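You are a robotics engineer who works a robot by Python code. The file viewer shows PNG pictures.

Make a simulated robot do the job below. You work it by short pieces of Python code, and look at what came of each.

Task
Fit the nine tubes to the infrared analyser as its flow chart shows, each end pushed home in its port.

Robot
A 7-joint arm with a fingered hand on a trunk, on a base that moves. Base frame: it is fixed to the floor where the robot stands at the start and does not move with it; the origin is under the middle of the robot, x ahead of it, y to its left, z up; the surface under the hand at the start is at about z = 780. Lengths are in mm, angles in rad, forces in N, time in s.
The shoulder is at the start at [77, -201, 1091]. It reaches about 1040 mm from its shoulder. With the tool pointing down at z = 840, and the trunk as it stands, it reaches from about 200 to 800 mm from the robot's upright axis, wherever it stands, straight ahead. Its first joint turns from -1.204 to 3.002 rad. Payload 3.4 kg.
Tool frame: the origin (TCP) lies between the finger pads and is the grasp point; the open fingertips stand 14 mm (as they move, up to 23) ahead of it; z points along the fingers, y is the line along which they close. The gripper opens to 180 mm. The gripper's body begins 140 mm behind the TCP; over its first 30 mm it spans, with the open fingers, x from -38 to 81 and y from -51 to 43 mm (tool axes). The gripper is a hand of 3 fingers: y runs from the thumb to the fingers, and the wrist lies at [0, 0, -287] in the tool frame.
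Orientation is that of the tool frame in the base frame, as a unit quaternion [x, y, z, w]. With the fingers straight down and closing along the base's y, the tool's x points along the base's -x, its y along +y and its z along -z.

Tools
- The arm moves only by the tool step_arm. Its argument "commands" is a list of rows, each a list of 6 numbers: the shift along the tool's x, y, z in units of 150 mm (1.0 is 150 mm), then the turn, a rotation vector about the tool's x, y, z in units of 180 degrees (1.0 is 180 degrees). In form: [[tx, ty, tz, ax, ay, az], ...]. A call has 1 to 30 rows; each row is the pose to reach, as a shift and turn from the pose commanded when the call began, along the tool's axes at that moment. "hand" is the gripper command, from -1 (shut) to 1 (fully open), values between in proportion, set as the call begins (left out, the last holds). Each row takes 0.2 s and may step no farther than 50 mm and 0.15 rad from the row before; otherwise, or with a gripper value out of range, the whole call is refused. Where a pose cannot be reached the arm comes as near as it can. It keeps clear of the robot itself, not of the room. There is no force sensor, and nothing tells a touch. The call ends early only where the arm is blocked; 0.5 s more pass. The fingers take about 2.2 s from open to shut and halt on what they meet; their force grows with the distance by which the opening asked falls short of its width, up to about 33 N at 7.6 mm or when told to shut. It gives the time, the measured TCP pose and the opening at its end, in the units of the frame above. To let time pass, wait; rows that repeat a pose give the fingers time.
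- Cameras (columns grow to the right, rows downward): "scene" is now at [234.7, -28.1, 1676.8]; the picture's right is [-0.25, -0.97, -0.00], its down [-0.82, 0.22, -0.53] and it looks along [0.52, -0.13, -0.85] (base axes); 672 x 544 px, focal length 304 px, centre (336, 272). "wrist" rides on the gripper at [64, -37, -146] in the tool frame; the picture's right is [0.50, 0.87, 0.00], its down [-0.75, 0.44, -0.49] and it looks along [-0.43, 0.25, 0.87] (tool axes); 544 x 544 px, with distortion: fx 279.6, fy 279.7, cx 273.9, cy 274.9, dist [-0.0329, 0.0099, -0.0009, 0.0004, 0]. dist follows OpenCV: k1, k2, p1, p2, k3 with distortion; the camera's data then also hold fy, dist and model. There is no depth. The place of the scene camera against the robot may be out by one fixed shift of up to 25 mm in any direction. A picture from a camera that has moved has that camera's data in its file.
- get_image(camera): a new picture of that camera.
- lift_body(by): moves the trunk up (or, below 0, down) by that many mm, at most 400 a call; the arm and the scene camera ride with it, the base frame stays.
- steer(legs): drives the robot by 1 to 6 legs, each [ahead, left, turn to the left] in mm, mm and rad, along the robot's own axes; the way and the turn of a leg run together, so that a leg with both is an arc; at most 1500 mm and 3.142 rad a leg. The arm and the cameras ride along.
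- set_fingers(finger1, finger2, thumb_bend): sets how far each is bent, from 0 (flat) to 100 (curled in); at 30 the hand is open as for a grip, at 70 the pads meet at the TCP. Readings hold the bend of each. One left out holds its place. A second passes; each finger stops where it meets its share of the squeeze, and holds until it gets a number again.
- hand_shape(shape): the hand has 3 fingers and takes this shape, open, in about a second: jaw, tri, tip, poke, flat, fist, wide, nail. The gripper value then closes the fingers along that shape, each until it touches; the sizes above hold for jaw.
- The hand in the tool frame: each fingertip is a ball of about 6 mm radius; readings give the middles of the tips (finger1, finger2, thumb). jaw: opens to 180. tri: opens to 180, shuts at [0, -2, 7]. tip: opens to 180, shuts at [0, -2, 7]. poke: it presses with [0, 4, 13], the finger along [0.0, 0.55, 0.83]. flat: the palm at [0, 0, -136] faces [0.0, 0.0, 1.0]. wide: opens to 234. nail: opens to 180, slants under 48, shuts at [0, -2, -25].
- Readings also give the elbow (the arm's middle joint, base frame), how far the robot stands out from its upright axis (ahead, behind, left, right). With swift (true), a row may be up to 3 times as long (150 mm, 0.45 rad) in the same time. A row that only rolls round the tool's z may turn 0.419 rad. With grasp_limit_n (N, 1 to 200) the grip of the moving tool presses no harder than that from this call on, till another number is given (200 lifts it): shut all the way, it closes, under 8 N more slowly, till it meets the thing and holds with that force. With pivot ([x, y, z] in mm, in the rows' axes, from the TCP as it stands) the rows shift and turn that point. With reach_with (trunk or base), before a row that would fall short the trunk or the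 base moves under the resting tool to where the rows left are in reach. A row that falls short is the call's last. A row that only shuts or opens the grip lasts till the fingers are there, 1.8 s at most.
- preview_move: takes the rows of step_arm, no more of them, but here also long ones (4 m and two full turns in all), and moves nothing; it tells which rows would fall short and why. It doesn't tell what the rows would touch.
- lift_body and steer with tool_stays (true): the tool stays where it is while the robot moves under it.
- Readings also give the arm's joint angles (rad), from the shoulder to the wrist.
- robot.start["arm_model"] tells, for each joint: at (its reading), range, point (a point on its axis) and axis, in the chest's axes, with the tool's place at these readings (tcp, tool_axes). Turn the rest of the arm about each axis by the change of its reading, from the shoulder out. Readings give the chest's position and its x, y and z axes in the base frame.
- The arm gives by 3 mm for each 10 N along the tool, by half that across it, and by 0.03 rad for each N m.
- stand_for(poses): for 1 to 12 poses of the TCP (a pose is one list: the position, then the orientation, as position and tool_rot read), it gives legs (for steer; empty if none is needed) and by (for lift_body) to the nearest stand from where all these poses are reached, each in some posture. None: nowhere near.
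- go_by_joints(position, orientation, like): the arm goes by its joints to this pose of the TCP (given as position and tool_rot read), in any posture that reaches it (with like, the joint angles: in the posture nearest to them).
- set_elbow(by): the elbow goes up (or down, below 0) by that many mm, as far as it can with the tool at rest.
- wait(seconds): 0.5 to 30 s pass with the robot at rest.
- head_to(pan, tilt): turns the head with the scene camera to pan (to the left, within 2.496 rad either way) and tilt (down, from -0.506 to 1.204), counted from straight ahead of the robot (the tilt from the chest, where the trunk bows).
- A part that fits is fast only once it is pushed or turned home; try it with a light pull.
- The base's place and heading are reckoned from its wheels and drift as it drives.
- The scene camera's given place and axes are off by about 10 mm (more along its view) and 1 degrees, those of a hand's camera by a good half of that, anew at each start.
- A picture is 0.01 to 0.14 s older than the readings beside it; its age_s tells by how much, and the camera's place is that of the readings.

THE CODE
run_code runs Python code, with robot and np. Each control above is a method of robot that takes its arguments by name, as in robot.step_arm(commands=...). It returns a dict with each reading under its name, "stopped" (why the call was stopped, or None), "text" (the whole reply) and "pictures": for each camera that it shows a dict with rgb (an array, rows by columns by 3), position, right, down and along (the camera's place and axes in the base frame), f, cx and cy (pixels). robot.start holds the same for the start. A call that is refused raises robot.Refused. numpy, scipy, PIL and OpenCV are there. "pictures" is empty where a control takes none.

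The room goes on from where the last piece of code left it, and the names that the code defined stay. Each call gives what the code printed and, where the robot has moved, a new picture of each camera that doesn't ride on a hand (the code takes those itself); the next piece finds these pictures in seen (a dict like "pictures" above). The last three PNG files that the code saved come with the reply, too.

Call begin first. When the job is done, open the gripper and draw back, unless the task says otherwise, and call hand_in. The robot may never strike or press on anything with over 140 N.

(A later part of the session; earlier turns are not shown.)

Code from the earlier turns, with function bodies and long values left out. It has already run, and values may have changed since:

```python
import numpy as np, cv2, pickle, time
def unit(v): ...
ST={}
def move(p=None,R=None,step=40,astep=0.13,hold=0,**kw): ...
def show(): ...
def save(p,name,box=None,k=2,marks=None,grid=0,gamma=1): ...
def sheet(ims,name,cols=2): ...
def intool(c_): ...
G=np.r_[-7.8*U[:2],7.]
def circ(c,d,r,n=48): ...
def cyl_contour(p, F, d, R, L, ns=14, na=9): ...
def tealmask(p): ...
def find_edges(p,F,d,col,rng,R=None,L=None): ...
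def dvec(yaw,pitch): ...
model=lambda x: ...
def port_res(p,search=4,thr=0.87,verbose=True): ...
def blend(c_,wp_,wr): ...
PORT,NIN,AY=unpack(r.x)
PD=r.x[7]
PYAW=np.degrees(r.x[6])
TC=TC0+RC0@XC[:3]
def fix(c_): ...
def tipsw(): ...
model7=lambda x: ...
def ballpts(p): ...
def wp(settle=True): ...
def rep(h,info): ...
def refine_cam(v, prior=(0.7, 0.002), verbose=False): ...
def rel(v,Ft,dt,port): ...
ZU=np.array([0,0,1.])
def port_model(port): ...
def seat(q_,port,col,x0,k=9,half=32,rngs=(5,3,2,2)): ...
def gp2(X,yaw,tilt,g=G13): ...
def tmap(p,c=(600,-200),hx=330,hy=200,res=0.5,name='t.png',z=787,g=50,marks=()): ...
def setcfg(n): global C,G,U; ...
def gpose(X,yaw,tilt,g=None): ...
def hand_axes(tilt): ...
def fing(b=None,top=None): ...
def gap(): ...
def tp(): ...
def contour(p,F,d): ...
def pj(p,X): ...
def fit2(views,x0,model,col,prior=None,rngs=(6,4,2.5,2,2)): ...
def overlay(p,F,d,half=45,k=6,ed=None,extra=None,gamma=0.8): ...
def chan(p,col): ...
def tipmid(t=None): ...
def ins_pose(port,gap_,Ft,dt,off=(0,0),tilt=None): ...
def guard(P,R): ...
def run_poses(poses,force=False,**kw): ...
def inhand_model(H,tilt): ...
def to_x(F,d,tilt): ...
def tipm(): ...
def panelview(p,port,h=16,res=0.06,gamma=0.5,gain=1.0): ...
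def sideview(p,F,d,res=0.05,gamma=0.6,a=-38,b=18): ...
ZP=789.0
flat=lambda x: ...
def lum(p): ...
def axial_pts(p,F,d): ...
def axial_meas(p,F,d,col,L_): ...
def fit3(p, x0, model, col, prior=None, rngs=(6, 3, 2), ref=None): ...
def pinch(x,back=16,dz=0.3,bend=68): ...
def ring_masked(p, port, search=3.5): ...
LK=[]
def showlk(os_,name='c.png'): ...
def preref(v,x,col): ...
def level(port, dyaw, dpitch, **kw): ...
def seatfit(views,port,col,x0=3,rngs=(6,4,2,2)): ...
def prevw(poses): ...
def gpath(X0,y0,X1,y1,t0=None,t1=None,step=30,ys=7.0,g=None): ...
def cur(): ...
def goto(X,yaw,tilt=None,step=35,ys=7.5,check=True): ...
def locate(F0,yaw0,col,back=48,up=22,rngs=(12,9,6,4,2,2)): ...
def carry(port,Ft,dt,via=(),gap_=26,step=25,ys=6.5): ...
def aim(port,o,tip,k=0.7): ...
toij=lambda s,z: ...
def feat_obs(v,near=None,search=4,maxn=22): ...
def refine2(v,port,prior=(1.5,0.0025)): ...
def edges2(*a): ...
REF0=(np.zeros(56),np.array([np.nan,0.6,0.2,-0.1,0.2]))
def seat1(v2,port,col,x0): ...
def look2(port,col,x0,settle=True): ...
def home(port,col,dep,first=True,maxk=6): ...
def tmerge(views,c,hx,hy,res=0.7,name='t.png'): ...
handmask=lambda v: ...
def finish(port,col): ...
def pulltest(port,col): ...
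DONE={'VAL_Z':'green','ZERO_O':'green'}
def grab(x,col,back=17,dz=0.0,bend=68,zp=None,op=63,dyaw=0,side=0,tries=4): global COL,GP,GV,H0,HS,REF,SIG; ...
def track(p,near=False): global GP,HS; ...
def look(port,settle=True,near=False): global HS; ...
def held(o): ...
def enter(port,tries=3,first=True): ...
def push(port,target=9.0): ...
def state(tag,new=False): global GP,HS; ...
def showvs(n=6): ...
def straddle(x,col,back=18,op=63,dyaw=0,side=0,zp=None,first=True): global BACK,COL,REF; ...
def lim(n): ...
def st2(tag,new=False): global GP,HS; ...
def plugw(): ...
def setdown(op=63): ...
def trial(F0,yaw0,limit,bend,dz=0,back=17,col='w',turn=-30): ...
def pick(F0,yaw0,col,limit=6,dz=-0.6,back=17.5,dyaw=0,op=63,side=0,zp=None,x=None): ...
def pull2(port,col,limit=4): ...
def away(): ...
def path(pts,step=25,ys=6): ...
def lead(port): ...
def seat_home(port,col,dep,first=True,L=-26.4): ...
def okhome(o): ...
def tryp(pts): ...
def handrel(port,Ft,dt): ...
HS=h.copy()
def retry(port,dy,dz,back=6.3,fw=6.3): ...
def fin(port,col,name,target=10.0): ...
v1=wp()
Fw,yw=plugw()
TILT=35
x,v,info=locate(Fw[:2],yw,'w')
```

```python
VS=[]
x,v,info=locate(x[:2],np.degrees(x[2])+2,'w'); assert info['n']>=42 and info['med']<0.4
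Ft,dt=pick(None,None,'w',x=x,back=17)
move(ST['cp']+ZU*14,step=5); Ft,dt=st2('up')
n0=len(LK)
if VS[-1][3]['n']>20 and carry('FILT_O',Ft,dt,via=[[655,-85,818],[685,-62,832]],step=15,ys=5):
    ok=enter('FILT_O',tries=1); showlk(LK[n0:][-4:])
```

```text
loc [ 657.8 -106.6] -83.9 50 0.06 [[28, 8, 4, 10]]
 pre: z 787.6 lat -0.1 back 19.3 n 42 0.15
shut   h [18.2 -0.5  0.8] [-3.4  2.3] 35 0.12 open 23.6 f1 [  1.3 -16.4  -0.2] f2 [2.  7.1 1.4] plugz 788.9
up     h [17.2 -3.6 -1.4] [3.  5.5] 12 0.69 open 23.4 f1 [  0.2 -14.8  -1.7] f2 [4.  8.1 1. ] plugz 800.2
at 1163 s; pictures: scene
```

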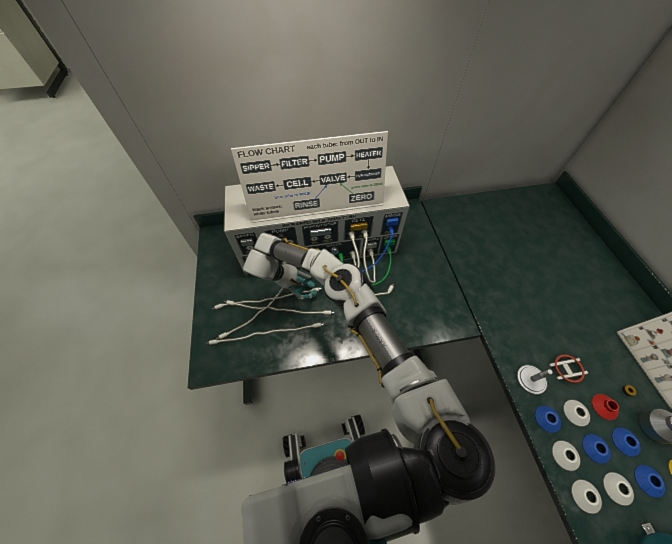

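```python
st2('again'); showvs(3); save(wp(False),'w.png',k=1.4); show()
```

```text
again  h [ 17.5  -2.2 -11. ] [-7.1  0.7] 35 0.17 open 23.4 f1 [  0.2 -14.8  -1.7] f2 [4.  8.1 1. ] plugz 790.5
p [656.  -91.6 811.4] z [ 0.057 -0.568 -0.821] w 52.1 bend [65.0, 69.0, 100.0] tips [[14.8, 7.8, 8.5], [-8.1, 3.2, 8.5], [-0.2, 53.2, -38.1]] q [1.433, -0.066, -2.018, 0.623, -1.806, 1.552, 2.241] elbow [401.6, -145.4, 1205.0] t 1163.3
at 1163 s; pictures: scene, c.png, w.png
```

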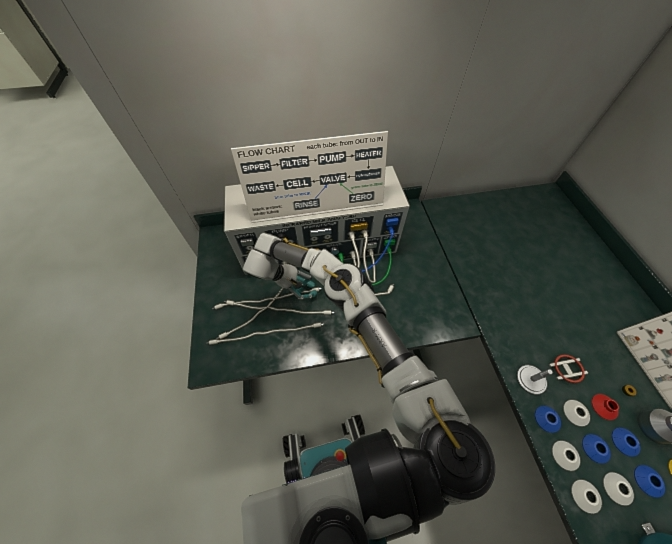

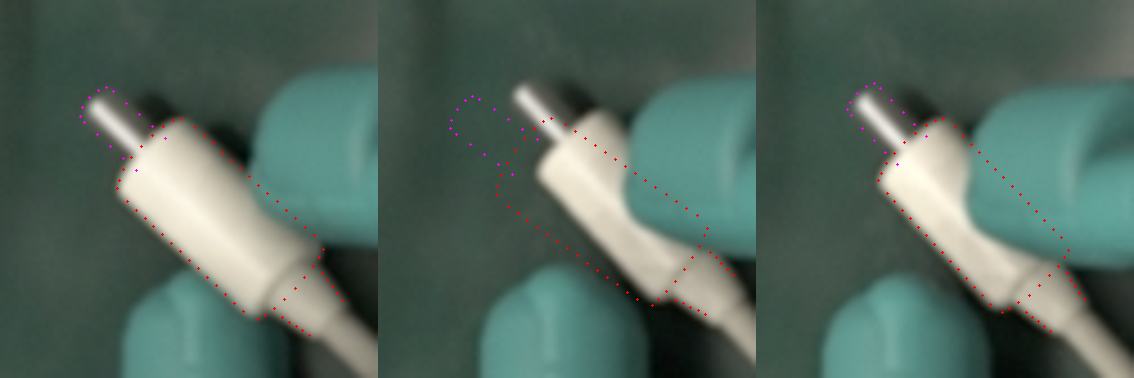

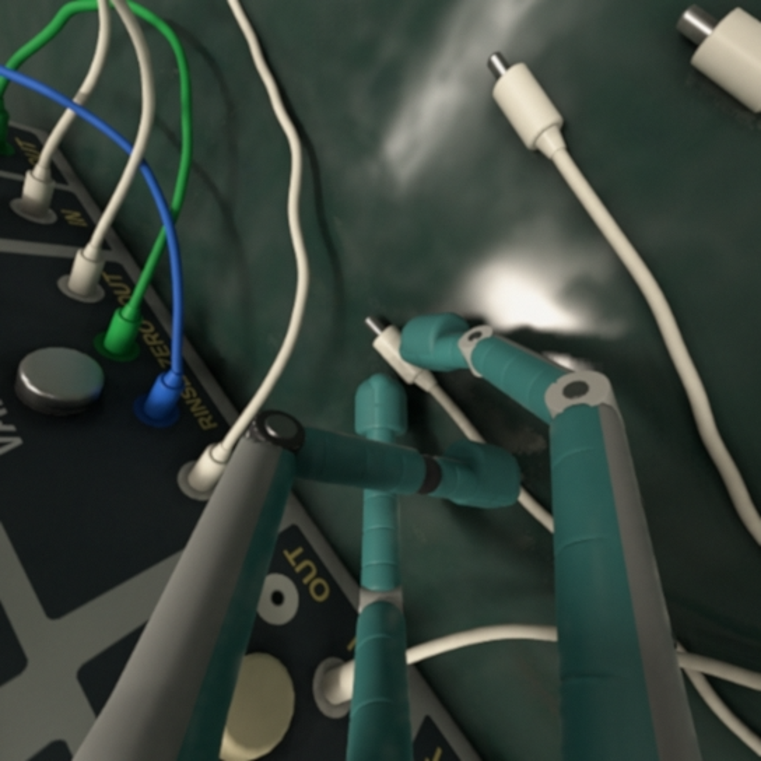

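```python
def pick(F0,yaw0,col,limit=6,dz=None,back=17,dyaw=0,op=63,side=0,zp=None,x=None,tries=2):
    if ST['r']['bend'][2]<95: fing(op,100)
    for t in range(tries):
        if x is None:
            x,v,info=locate(F0[:2],yaw0,col); assert info['n']>=40 and info['med']<0.4,'not located'
        X,yaw,xf=straddle(x,col,back=back,op=op,dyaw=dyaw,side=side,zp=zp)
        tz=tipsw()[:2,2].mean()-((zp or ZP)-ZP); dz_=0.8-np.clip(tz-787.4,0,1.4) if dz is None else dz
        move(*gpose(X+[0,0,dz_],yaw,TILT),grasp_limit_n=limit)
        fing(70); r=st2('shut',True); b=ST['r']['bend']
        if max(b[:2])<69.5 and gap()<24.6: return r
        print('poor grip',b); Fw,yaw0=plugw(); F0=Fw; x=None; fing(op); move(ST['cp']+ZU*20,step=15)
    raise Exception('no grip')
fing(63); move(ST['cp']+ZU*8); VS=[]
Ft,dt=pick([658,-106],-84,'w',dz=0.5)
move(ST['cp']+ZU*14,step=5); Ft,dt=st2('up')
n0=len(LK)
if VS[-1][3]['n']>20 and HS[2]>-4 and carry('FILT_O',Ft,dt,via=[[655,-85,818],[685,-62,832]],step=15,ys=5):
    ok=enter('FILT_O',tries=1); showlk(LK[n0:][-4:])
```

```text
loc [ 651.6 -109.2] -90.5 51 0.1 [[28, 9, 4, 10]]
 pre: z 788.0 lat -0.9 back 20.4 n 45 0.2
shut   h [17.6 -0.5  1.1] [-7.4  1.9] 35 0.09 open 24.4 f1 [  1.4 -15.7  -2. ] f2 [4.1 8.4 1. ] plugz 790.0
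up     h [17.3 -0.9  0.8] [-9.1  3.3] 35 0.14 open 24.0 f1 [  0.5 -17.1  -3. ] f2 [3.1 6.4 1. ] plugz 802.6
  h [17.8 -0.4  1.1] [-14.4   8.5] 33 0.24 ax 0.4 | tip [-15.6   2.1   2.4] [5.3 5.2] n 23 give [-0.9 -1.2 -0.7] open 22.5
  h [20.9  0.4 -1.6] [-33.5  39.5] 32 0.25 ax 0.0 | tip [-13.3   5.5  14.6] [13.8 29.8] n 21 give [-0.2 -2.  -0.6] open 23.1
not held
at 1185 s; pictures: scene, c.png
```

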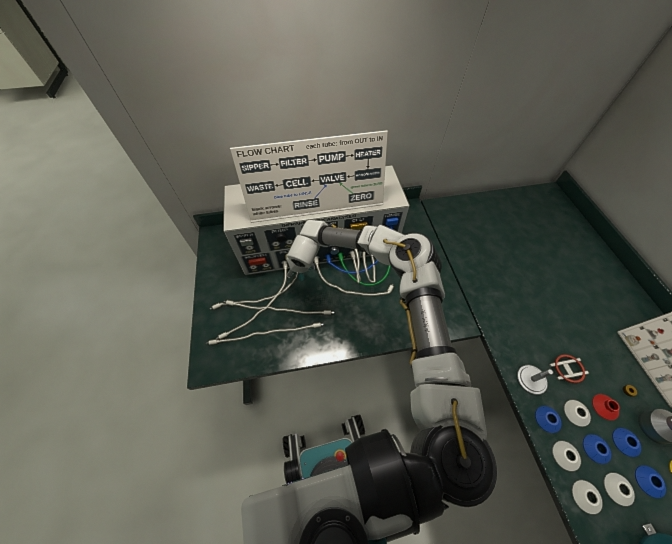

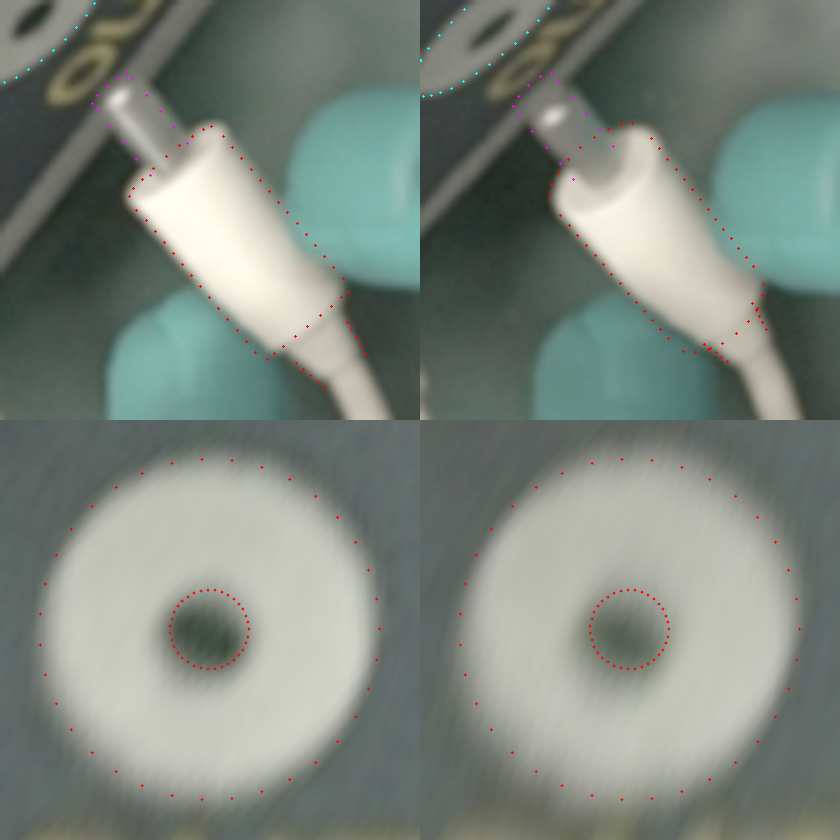

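```python
X0,y0,t0=cur(); print(X0,y0,t0)
path([[700,-70,812,y0-8,32],[685,-80,793,-15,35]],step=10,ys=5); fing(63); move(ST['cp']+ZU*25,step=12)
def pick(F0,yaw0,col,limit=6,dz=None,back=17,dyaw=0,op=63,side=0,zp=None,x=None,tries=4,asym=2.3):
    if ST['r']['bend'][2]<95: fing(op,100)
    for t in range(tries):
        if x is None:
            x,v,info=locate(F0[:2],yaw0,col); assert info['n']>=40 and info['med']<0.4,'not located'
        X,yaw,xf=straddle(x,col,back=back,op=op,dyaw=dyaw,side=side,zp=zp)
        tz=tipsw()[:2,2].mean()-((zp or ZP)-ZP); dz_=0.8-np.clip(tz-787.5,0,1.4) if dz is None else dz
        move(*gpose(X+[0,0,dz_],yaw,TILT),grasp_limit_n=limit)
        fing(70); r=st2('shut',True); b=ST['r']['bend']; tt=(np.array(ST['r']['fingertips'])-G)@hand_axes(TILT)
        if max(b[:2])<69.5 and gap()<24.6 and abs(tt[0,1]+tt[1,1])/2<asym and abs(HS[3]+np.radians(dyaw))<np.radians(6): return r
        print('poor grip',b); Fw,yaw0=plugw(); F0=Fw; x=None; fing(op); move(ST['cp']+ZU*20,step=15)
    raise Exception('no grip')
path([[630,-60,860,-45,35]]); v1=wp(); tmap(v1,(670,-60),130,100,0.3)
```

```text
[735.663 -44.888 830.835] 9.961700357906892 26.45816310370655
at 1194 s; pictures: scene, t.png
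```

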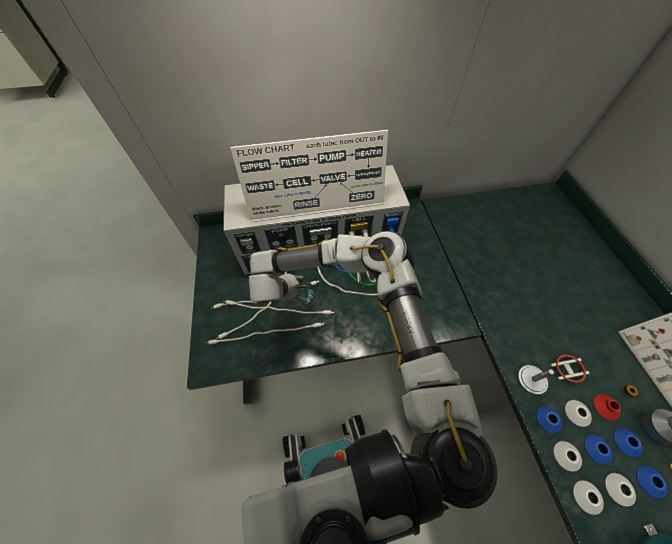

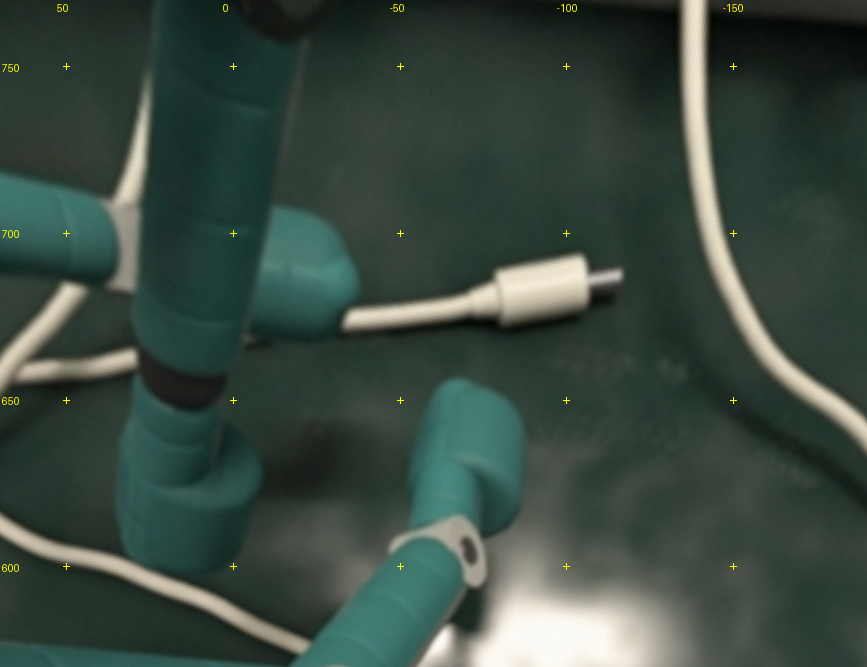

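```python
VS=[]
Ft,dt=pick([686,-106],-80,'w',dyaw=0)
move(ST['cp']+ZU*14,step=5); Ft,dt=st2('up')
n0=len(LK)
if VS[-1][3]['n']>20 and HS[2]>-4 and carry('FILT_O',Ft,dt,via=[[685,-86,812],[700,-65,828]],step=12,ys=5):
    ok=enter('FILT_O',tries=1); showlk(LK[n0:][-4:])
```

```text
loc [ 677.5 -104.9] -79.1 51 0.1 [[28, 9, 4, 10]]
 pre: z 787.5 lat -1.0 back 20.7 n 40 0.23
shut   h [19.2 -0.3 -0.2] [2.6 2.3] 32 0.13 open 22.3 f1 [  2.2 -10.8   0.5] f2 [ 1.1 11.4 -1.3] plugz 788.5
up     h [18.9 -0.4 -0.5] [2.6 2.9] 32 0.2 open 22.3 f1 [  2.2 -10.8   0.5] f2 [ 1.1 11.4 -1.3] plugz 803.1
  h [19.8 -0.9 -1.2] [-2.2 14.9] 33 0.14 ax -0.1 | tip [-14.5   0.7   5.9] [ 4.7 11.9] n 23 give [-0.1 -1.9  0.4] open 21.4
  h [20.7 -0.4 -3.2] [-5.  20.7] 31 0.16 ax 0.1 | tip [-10.5  -0.4   0.7] [2.3 5.7] n 23 give [-0.7 -2.3 -0.5] open 21.4
  h [20.9 -0.4 -3.3] [-5.9 22.8] 34 0.2 ax 0.9 | tip [-3.6 -0.   1.4] [0.9 2.2] n 10 give [-0.6 -2.2 -0.1] open 21.4
not held
at 1220 s; pictures: scene, c.png
```

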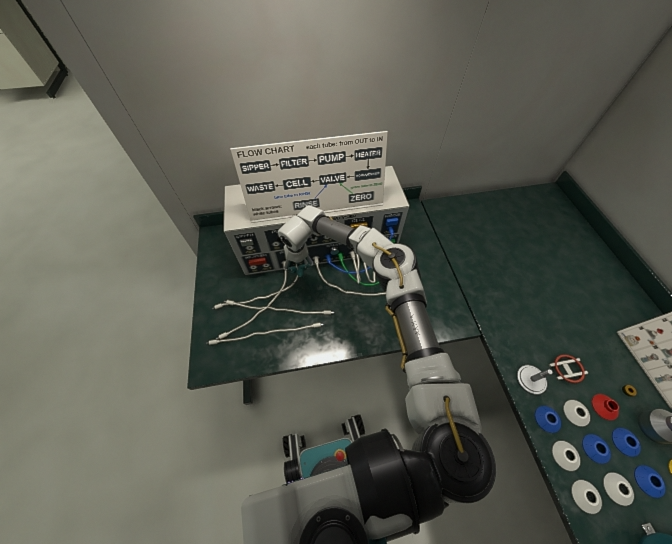

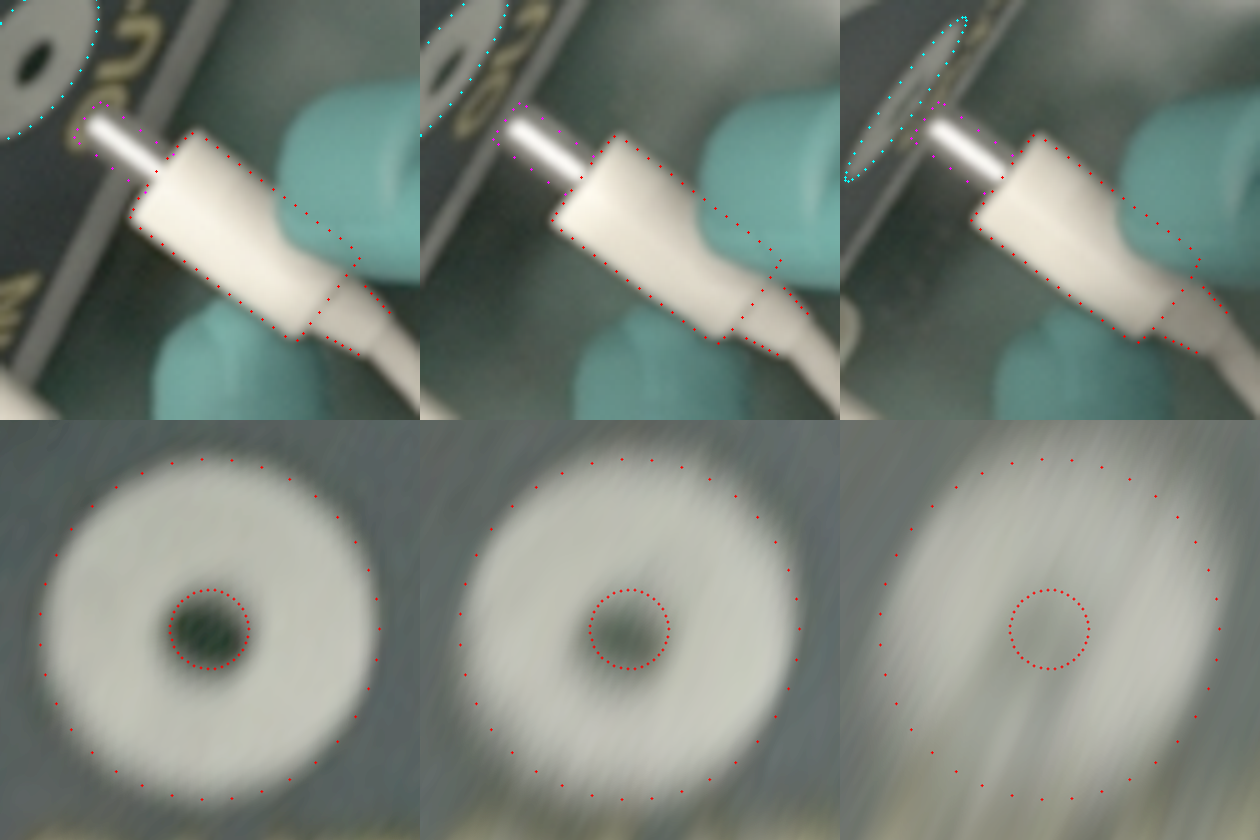

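```python
def clear():
    P,R=ST['cp'],ST['cR']; return 'knuckle %.1f cam %.1f tilt %.1f'%(PD-(P+R@[0,-33,-67])@NIN,PD-(P+R@TC)@NIN,cur()[2])
print(clear()); n0=len(LK)
move(*level('FILT_O',-0.5,5.5),astep=0.05); o=look('FILT_O',near=True); e=o['e']; print(clear())
if o['info']['n']>=20 and abs(e[1])<3 and abs(e[2])<4:
    move(ST['cp']-AY*e[1]-ZU*(e[2]-0.2)+NIN*(-1.5-e[0]),step=3); move(ST['cp']+NIN*4.8-ZU*0,step=1.5); o=look('FILT_O',near=True); print(clear())
showlk(LK[n0:][-4:])
```

```text
knuckle 15.0 cam 23.5 tilt 14.3
  h [21.4 -0.3 -2.8] [-6.8 23. ] 31 0.25 ax 1.2 | tip [-3.8  0.7  0.9] [1.3 7.7] n 22 give [-0.8 -1.9 -0.5] open 21.4
knuckle 23.2 cam 38.3 tilt 19.8
  h [20.7  0.1 -3.7] [-5.9 24. ] 15 0.34 ax nan | tip [ 3.5 -1.2  1.2] [0.4 8.6] n 15 give [-0.7 -2.1 -0.8] open 10.4
knuckle 16.1 cam 31.3 tilt 19.8
at 1224 s; pictures: scene, c.png
```

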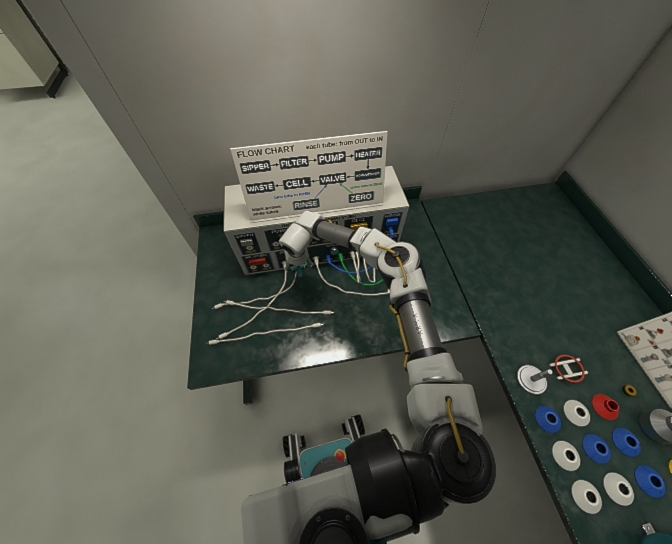

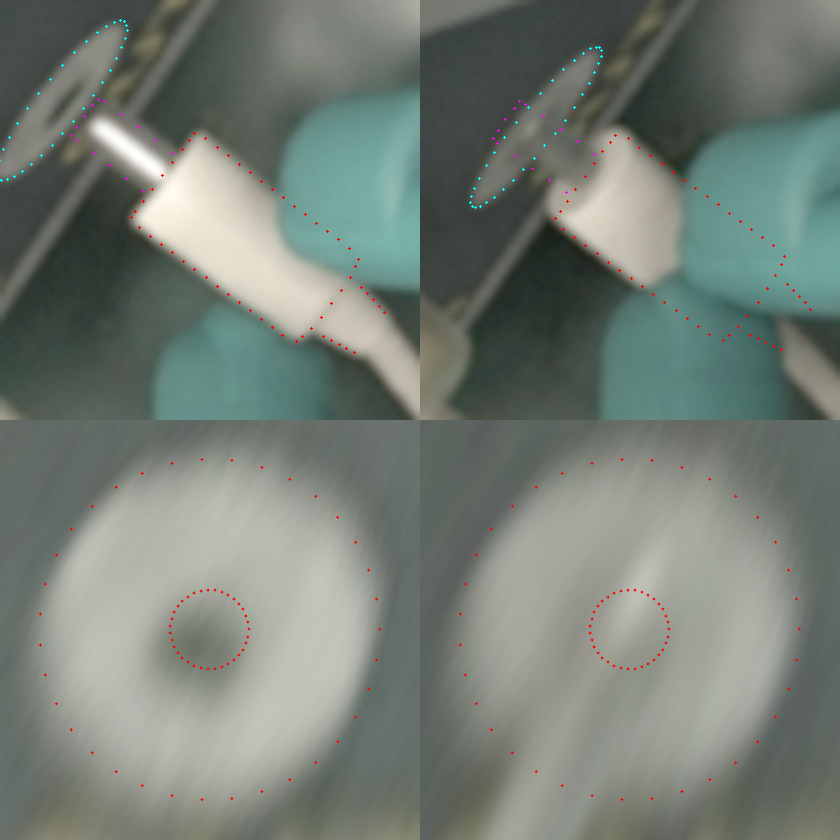

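```python
fing(63); v2,n=refine2(wp(),'FILT_O')
def hang(v2,port,x0):
    def m(x):
        d=dvec(np.radians(PYAW)+x[1],x[2]); return PORT[port]+AY*x[3]+ZU*x[4]-d*x[0],d
    x_,info=fit3(v2,x0,m,'w',prior=lambda x:np.r_[(x[0]-x0[0])/5,x[1]/0.5,(x[2]-x0[2])/0.5,x[3]/0.5,x[4]/0.5],ref=REF0,rngs=(9,6,4,3,2))
    print('gap %.1f'%x_[0],np.degrees(x_[1:3]).round(1),x_[3:].round(1),info['n'],round(info['med'],2)); return x_,m(x_),info
x_,(Fw,dw),info=hang(v2,'FILT_O',[9,0,np.radians(22),0,0])
overlay(v2,Fw,dw,half=55,k=6,gamma=0.6,extra=circ(PORT['FILT_O'],NIN,12.7,36)).save('c.png')
```

```text
gap 10.7 [-20.1  35. ] [-0.4  0.1] 44 0.14
at 1226 s; pictures: scene, c.png
```

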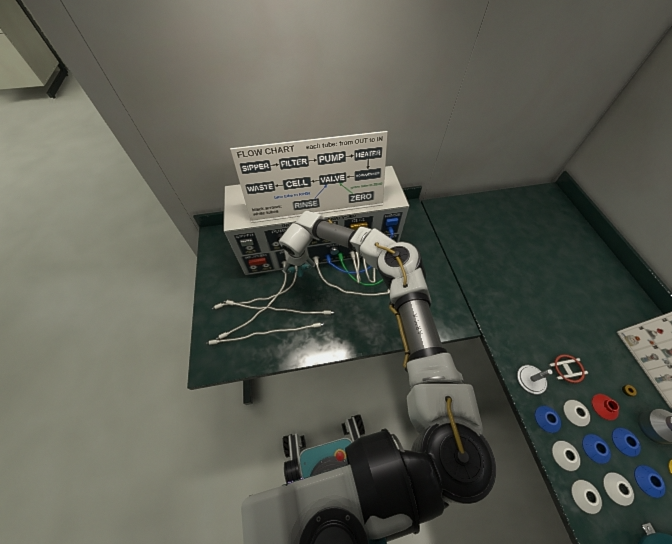

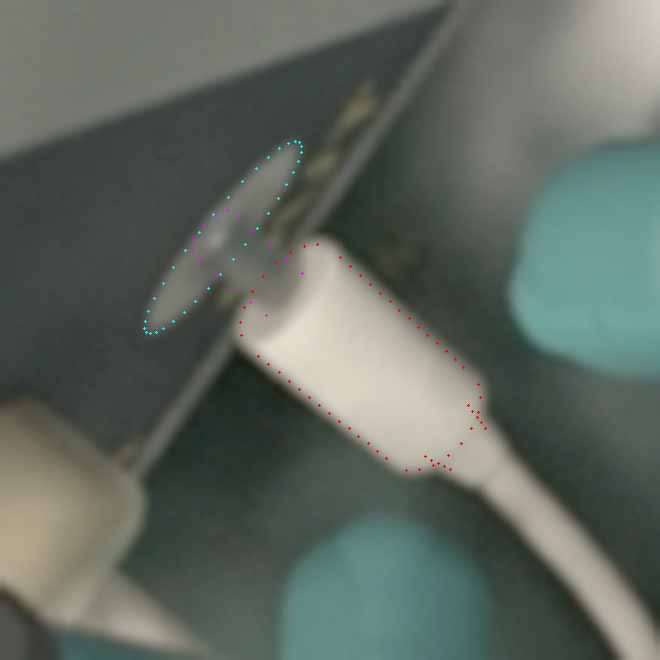

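```python
Xg=Fw-16*dw; print(Xg,Xg-PORT['FILT_O'])
X0,y0,t0=cur()
move(*gpose(X0+ZU*8-NIN*4,y0,t0),step=5)
move(*gpose(Xg+ZU*17-NIN*8,-12,45),step=6,astep=0.08); fing(64)
v2,n=refine2(wp(),'FILT_O'); x_,(Fw,dw),info=hang(v2,'FILT_O',x_); gv=v2['tp']-ST['cp']; print('give',gv.round(1))
im1=overlay(v2,Fw,dw,half=55,k=5,gamma=0.6,extra=circ(PORT['FILT_O'],NIN,12.7,36))
assert info['n']>28 and info['med']<0.4
Xg=Fw-16*dw
move(*gpose(Xg-gv-ZU*1.0,-12,45),step=5)
v2,n=refine2(wp(),'FILT_O'); x_,(Fw,dw),info=hang(v2,'FILT_O',x_); tm=v2['tp']+v2['tR']@tipm(); print('tips-plug',(tm-(Fw-16*dw)).round(1))
sheet([im1,overlay(v2,Fw,dw,half=55,k=5,gamma=0.6,extra=circ(PORT['FILT_O'],NIN,12.7,36))],'c.png',2)
```

```text
[756.969 -44.239 815.084] [-19.904   9.399 -15.242]
gap 8.7 [-17.   30.6] [-0.3  0.2] 43 0.15
give [-0.2  1.1 -0.1]
gap 8.7 [-16.9  30.3] [-0.3  0.1] 47 0.15
tips-plug [-4.   2.9 -0.2]
at 1233 s; pictures: scene, c.png
```

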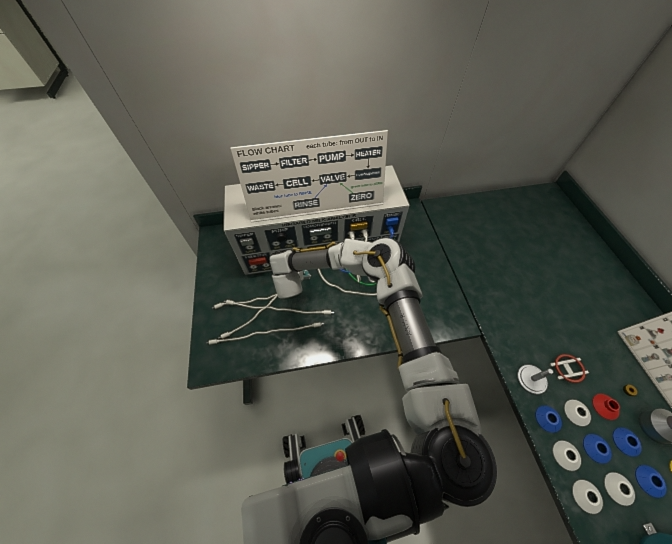

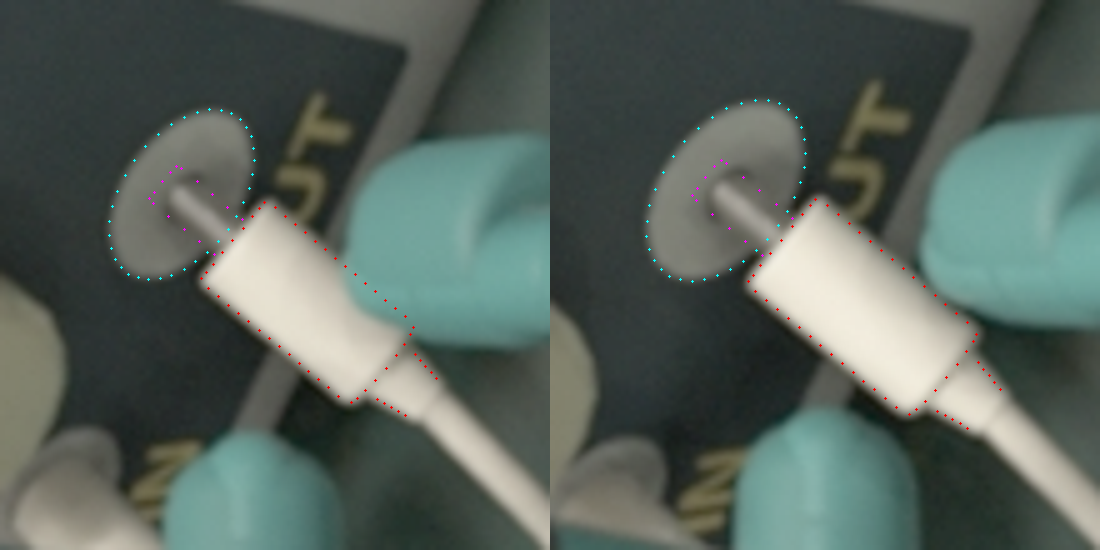

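```python
R_=v2['tR']; tc=v2['tp']+R_@np.array([0,6.3,8.0]); lat=unit(np.cross(ZU,dw)); up=np.cross(dw,lat)
err=tc-(Fw-17*dw); print('err',round(err@dw,1),round(err@lat,1),round(err@up,1))
move(ST['cp']-lat*(err@lat)-up*(err@up+1.2)-dw*(err@dw)*0.7,step=3,grasp_limit_n=6)
fing(70); v2,n=refine2(wp(),'FILT_O'); x_,(Fw,dw),info=hang(v2,'FILT_O',x_); print(tp())
ims=[overlay(v2,Fw,dw,half=50,k=4,gamma=0.6,extra=circ(PORT['FILT_O'],NIN,12.7,36))]
tm=v2['tp']+v2['tR']@tipm(); r0=np.linalg.norm(tm-PORT['FILT_O']); print('radius',r0,(tm-Fw)@dw)
Xp=PORT['FILT_O']; X0,y0,t0=cur(); u0=unit(tm-Xp); off=X0-tm
for k in (1,2,3):
    u=unit(u0*(1-k/3)+(-NIN)*k/3)
    path([list(Xp+u*(r0-0.7*k)+off)+[y0+(-1-y0)*k/3,45+(30-45)*k/3]],step=1.5,ys=2)
    v2,n=refine2(wp(),'FILT_O'); x0=x_.copy(); x0[1:3]*=(3-k)/(4-k); x_,(Fw,dw),info=hang(v2,'FILT_O',x0); print(round(gap(),1),clear())
    ims.append(overlay(v2,Fw,dw,half=50,k=4,gamma=0.6,extra=circ(PORT['FILT_O'],NIN,12.7,36)))
    if info['n']<20 or info['med']>0.5 or gap()<19: break
sheet(ims,'c.png',4)
```

```text
err 0.1 2.0 1.8
gap 8.7 [-24.1  27.3] [-0.5  0.2] 32 0.17
(1239.4, [68.0, 65.0, 100.0], [[7.5, 4.5, 7.6], [-14.9, 8.0, 8.8], [-0.2, 53.2, -38.1]], 22.7)
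radius 27.20596192299878 -18.229452633848297
gap 8.8 [-11.4  17.9] [-0.6  0.1] 29 0.18
22.1 knuckle 39.2 cam 90.8 tilt 40.0
gap 7.4 [-4.4  5.1] [-0.8  0.2] 29 0.11
22.1 knuckle 33.6 cam 75.1 tilt 35.0
gap 6.4 [-1.9 -5.8] [-0.5  0.1] 31 0.19
20.5 knuckle 26.3 cam 57.1 tilt 30.0
at 1246 s; pictures: scene, c.png
```

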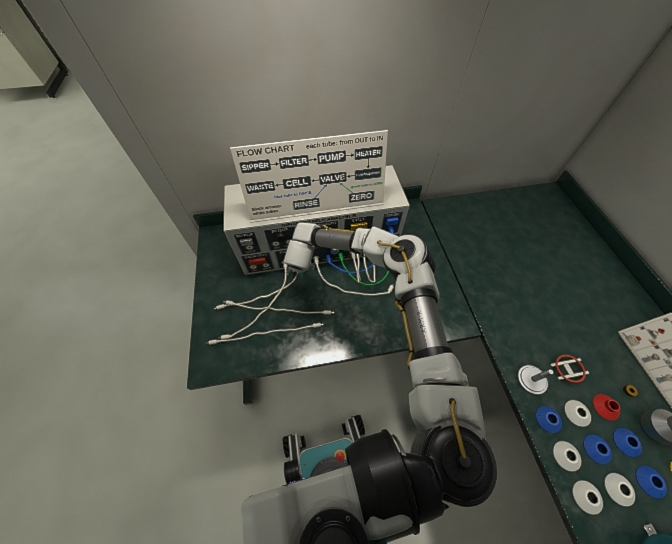

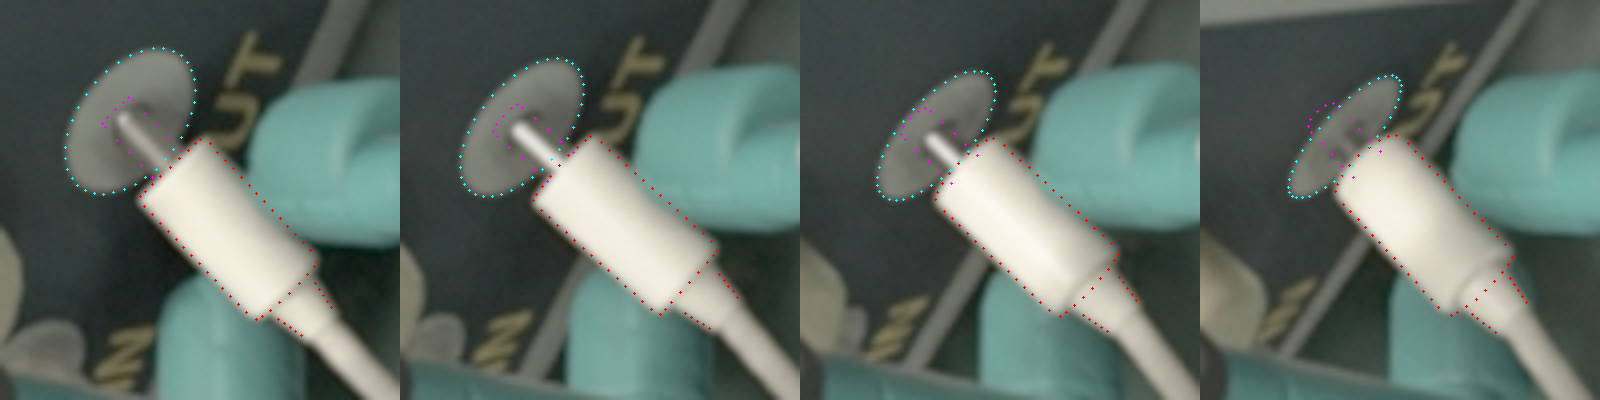

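```python
move(ST['cp']-ZU*2+NIN*1.0,step=1.5); move(ST['cp']+NIN*2.8,step=1.2)
n0=len(LK); o=look2('FILT_O','w',3); print(clear())
if o['x'][0]<4.5 and o['info']['n']>=18:
    o=seat_home('FILT_O','w',min(12-o['x'][0],9))
    if okhome(o): DONE['FILT_O']='W3'; print('HOME')
showlk(LK[n0:][-3:])
```

```text
seat gap 5.5 [-3.7 -3.4] 23 0.12 | tips [-20.3   2.5  -5.2] give [-0.9 -1.9 -0.6] open 20.2 n 22
knuckle 22.5 cam 53.3 tilt 30.0
at 1249 s; pictures: scene, c.png
```

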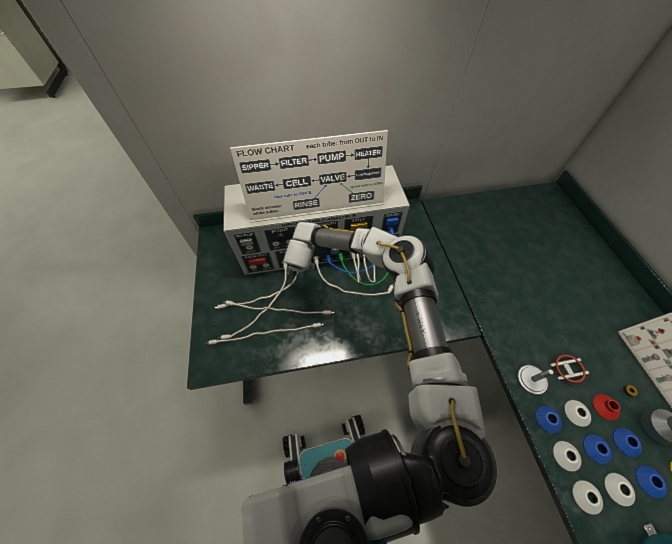

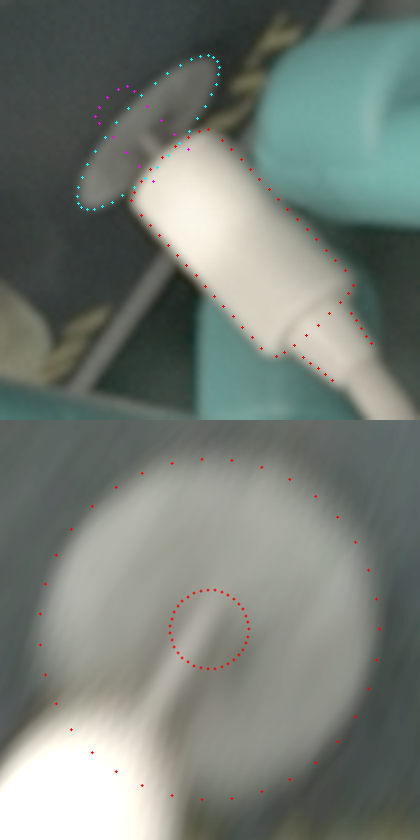

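```python
n0=len(LK); fing(63); move(ST['cp']+ZU*2-AY*1.5-NIN*2,step=2)
o=seat_home('FILT_O','w',6.3)
if okhome(o): DONE['FILT_O']='W3'; print('HOME')
showlk(LK[n0:][-3:])
```

```text
seat gap 6.3 [6.1 0.3] 4 0.42 | tips [-45.2  -2.8  -1.9] give [-0.3 -2.4 -0. ] open 33.0 n 23
check plug
not flush
at 1255 s; pictures: scene, c.png
```

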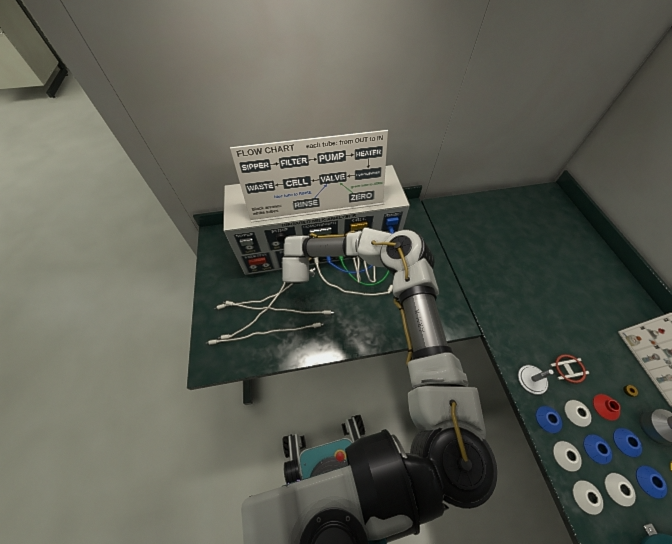

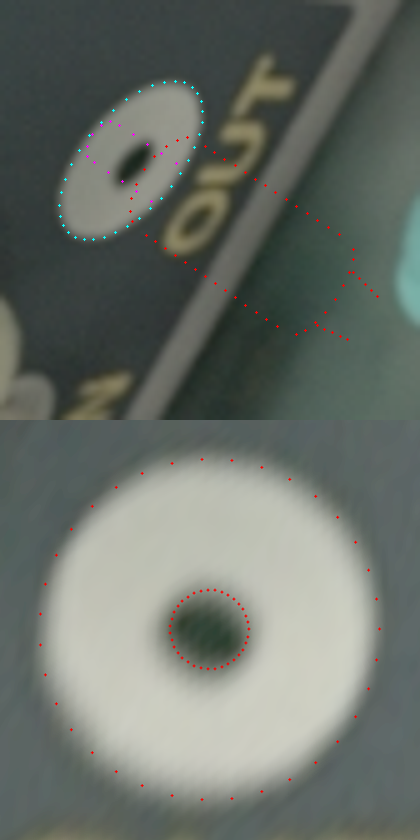

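```python
away(); path([[560,-20,950,-4,20]]); v1=wp(); path([[540,150,980,-4,20]]); v2=wp()
tmap(v1,(600,0),300,200,0.5); tmap(v2,(590,150),300,200,0.5,name='t2.png')
```

```text
at 1261 s; pictures: scene, t.png, t2.png
```

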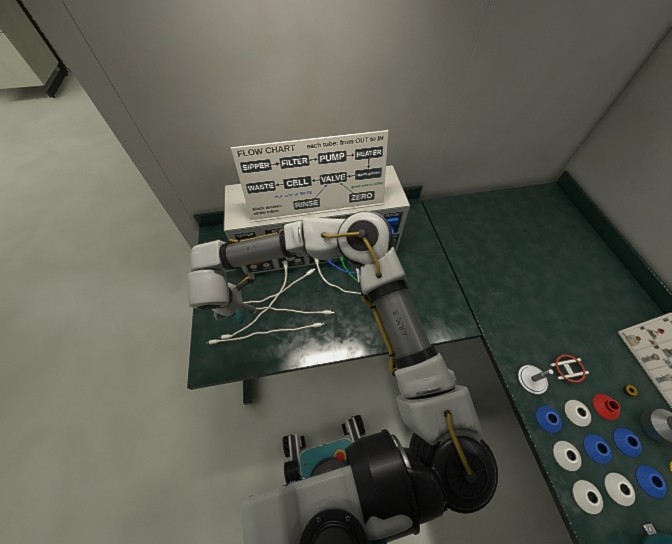

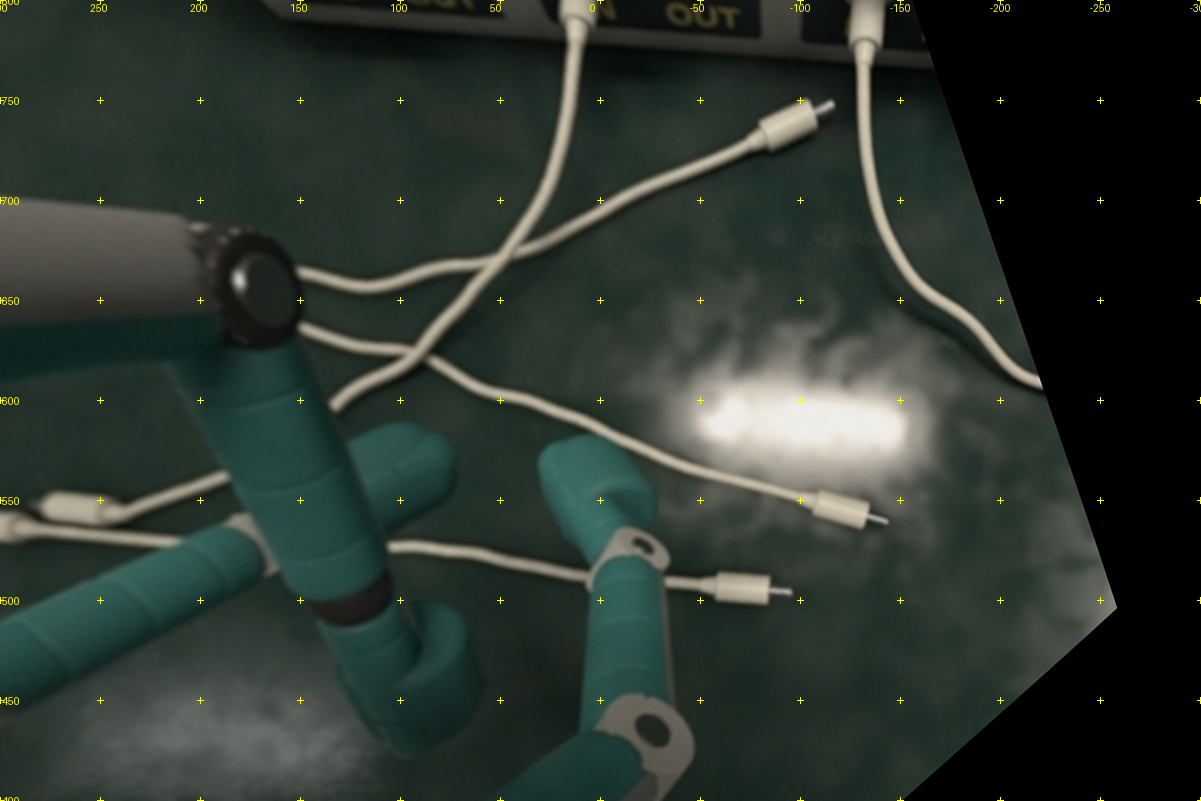

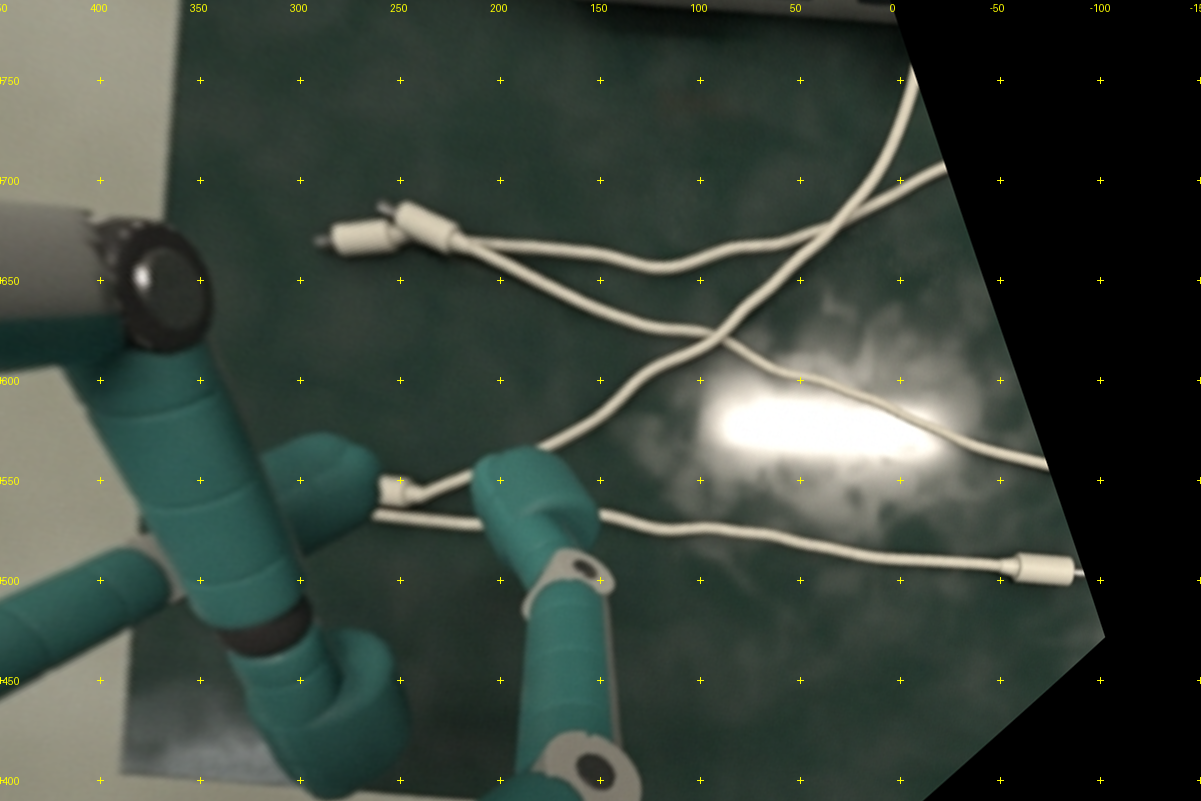

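```python
assert path([[540,-20,930,-60,35],[555,-85,870,-103,35]],step=35,ys=7.5)
VS=[]
Ft,dt=pick([543,-133],-103,'w')
move(ST['cp']+ZU*10,step=5); st2('up')
path([[520,-230,800,-103]],step=15); st2('pulled')
path([[522,-232,800,-55]],ys=5); st2('turned')
sheet([overlay(intool(g),Fh,dh,half=90,k=2.5) for g,Fh,dh,_ in VS[-2:]],'c.png',2)
```

```text
loc [ 541.8 -131. ] -105.3 50 0.17 [[28, 8, 4, 10]]
 pre: z 787.1 lat 0.1 back 20.1 n 44 0.18
shut   h [19.7 -0.9 -0.9] [-1.3  0.1] 32 0.17 open 23.3 f1 [ -0.  -12.   -1.7] f2 [ 1.  11.2 -0.2] plugz 788.1
up     h [19.6 -0.5 -0.9] [-1.9  0.7] 34 0.14 open 22.3 f1 [ -0.  -12.   -1.7] f2 [ 0.7 10.3 -0.7] plugz 797.6
pulled h [19.1 -0.4 -1.2] [-2.1  1.4] 37 0.16 open 21.9 f1 [  1.5 -11.5  -2.5] f2 [ 0.7 10.3 -0.7] plugz 796.1
turned h [18.2 -0.6 -1.1] [-7.   2.9] 34 0.15 open 21.7 f1 [  1.5 -11.5  -2.5] f2 [ 1.7 10.1 -0.5] plugz 797.9
at 1282 s; pictures: scene, c.png
```

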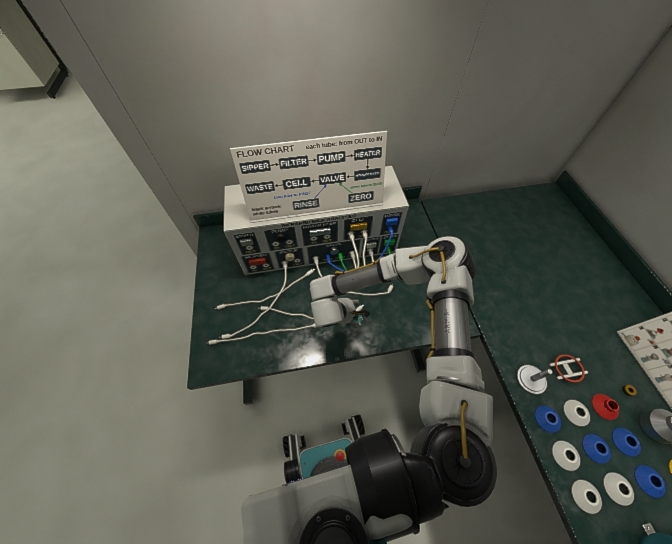

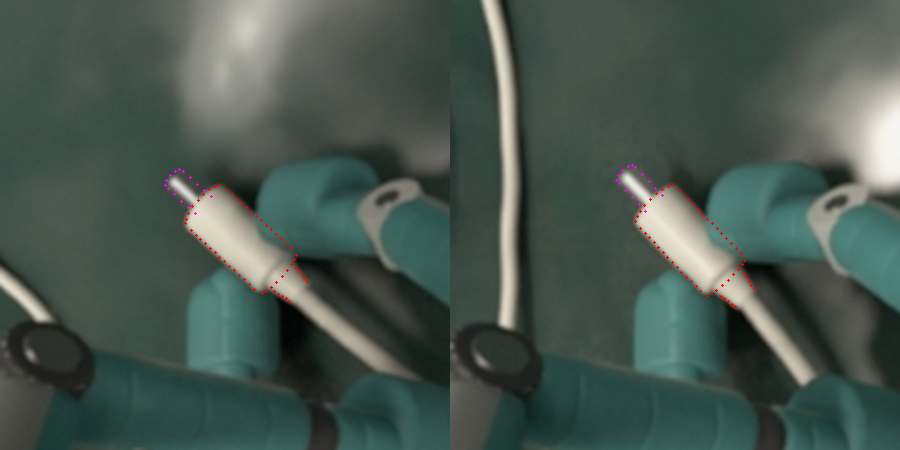

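```python
path([[515,-245,800,-95],[480,-350,800,-100]],step=15,ys=6); st2('pulled'); setdown()
path([[480,-250,900,-50,30],[470,-60,990,-4,20]]); v1=wp(); tmap(v1,(580,-60),360,220,0.55)
```

```text
pulled h [18.5 -0.4 -2. ] [-5.7  4.5] 37 0.16 open 21.7 f1 [  1.5 -11.5  -2.5] f2 [ 1.7 10.1 -0.5] plugz 796.0
at 1295 s; pictures: scene, t.png
```

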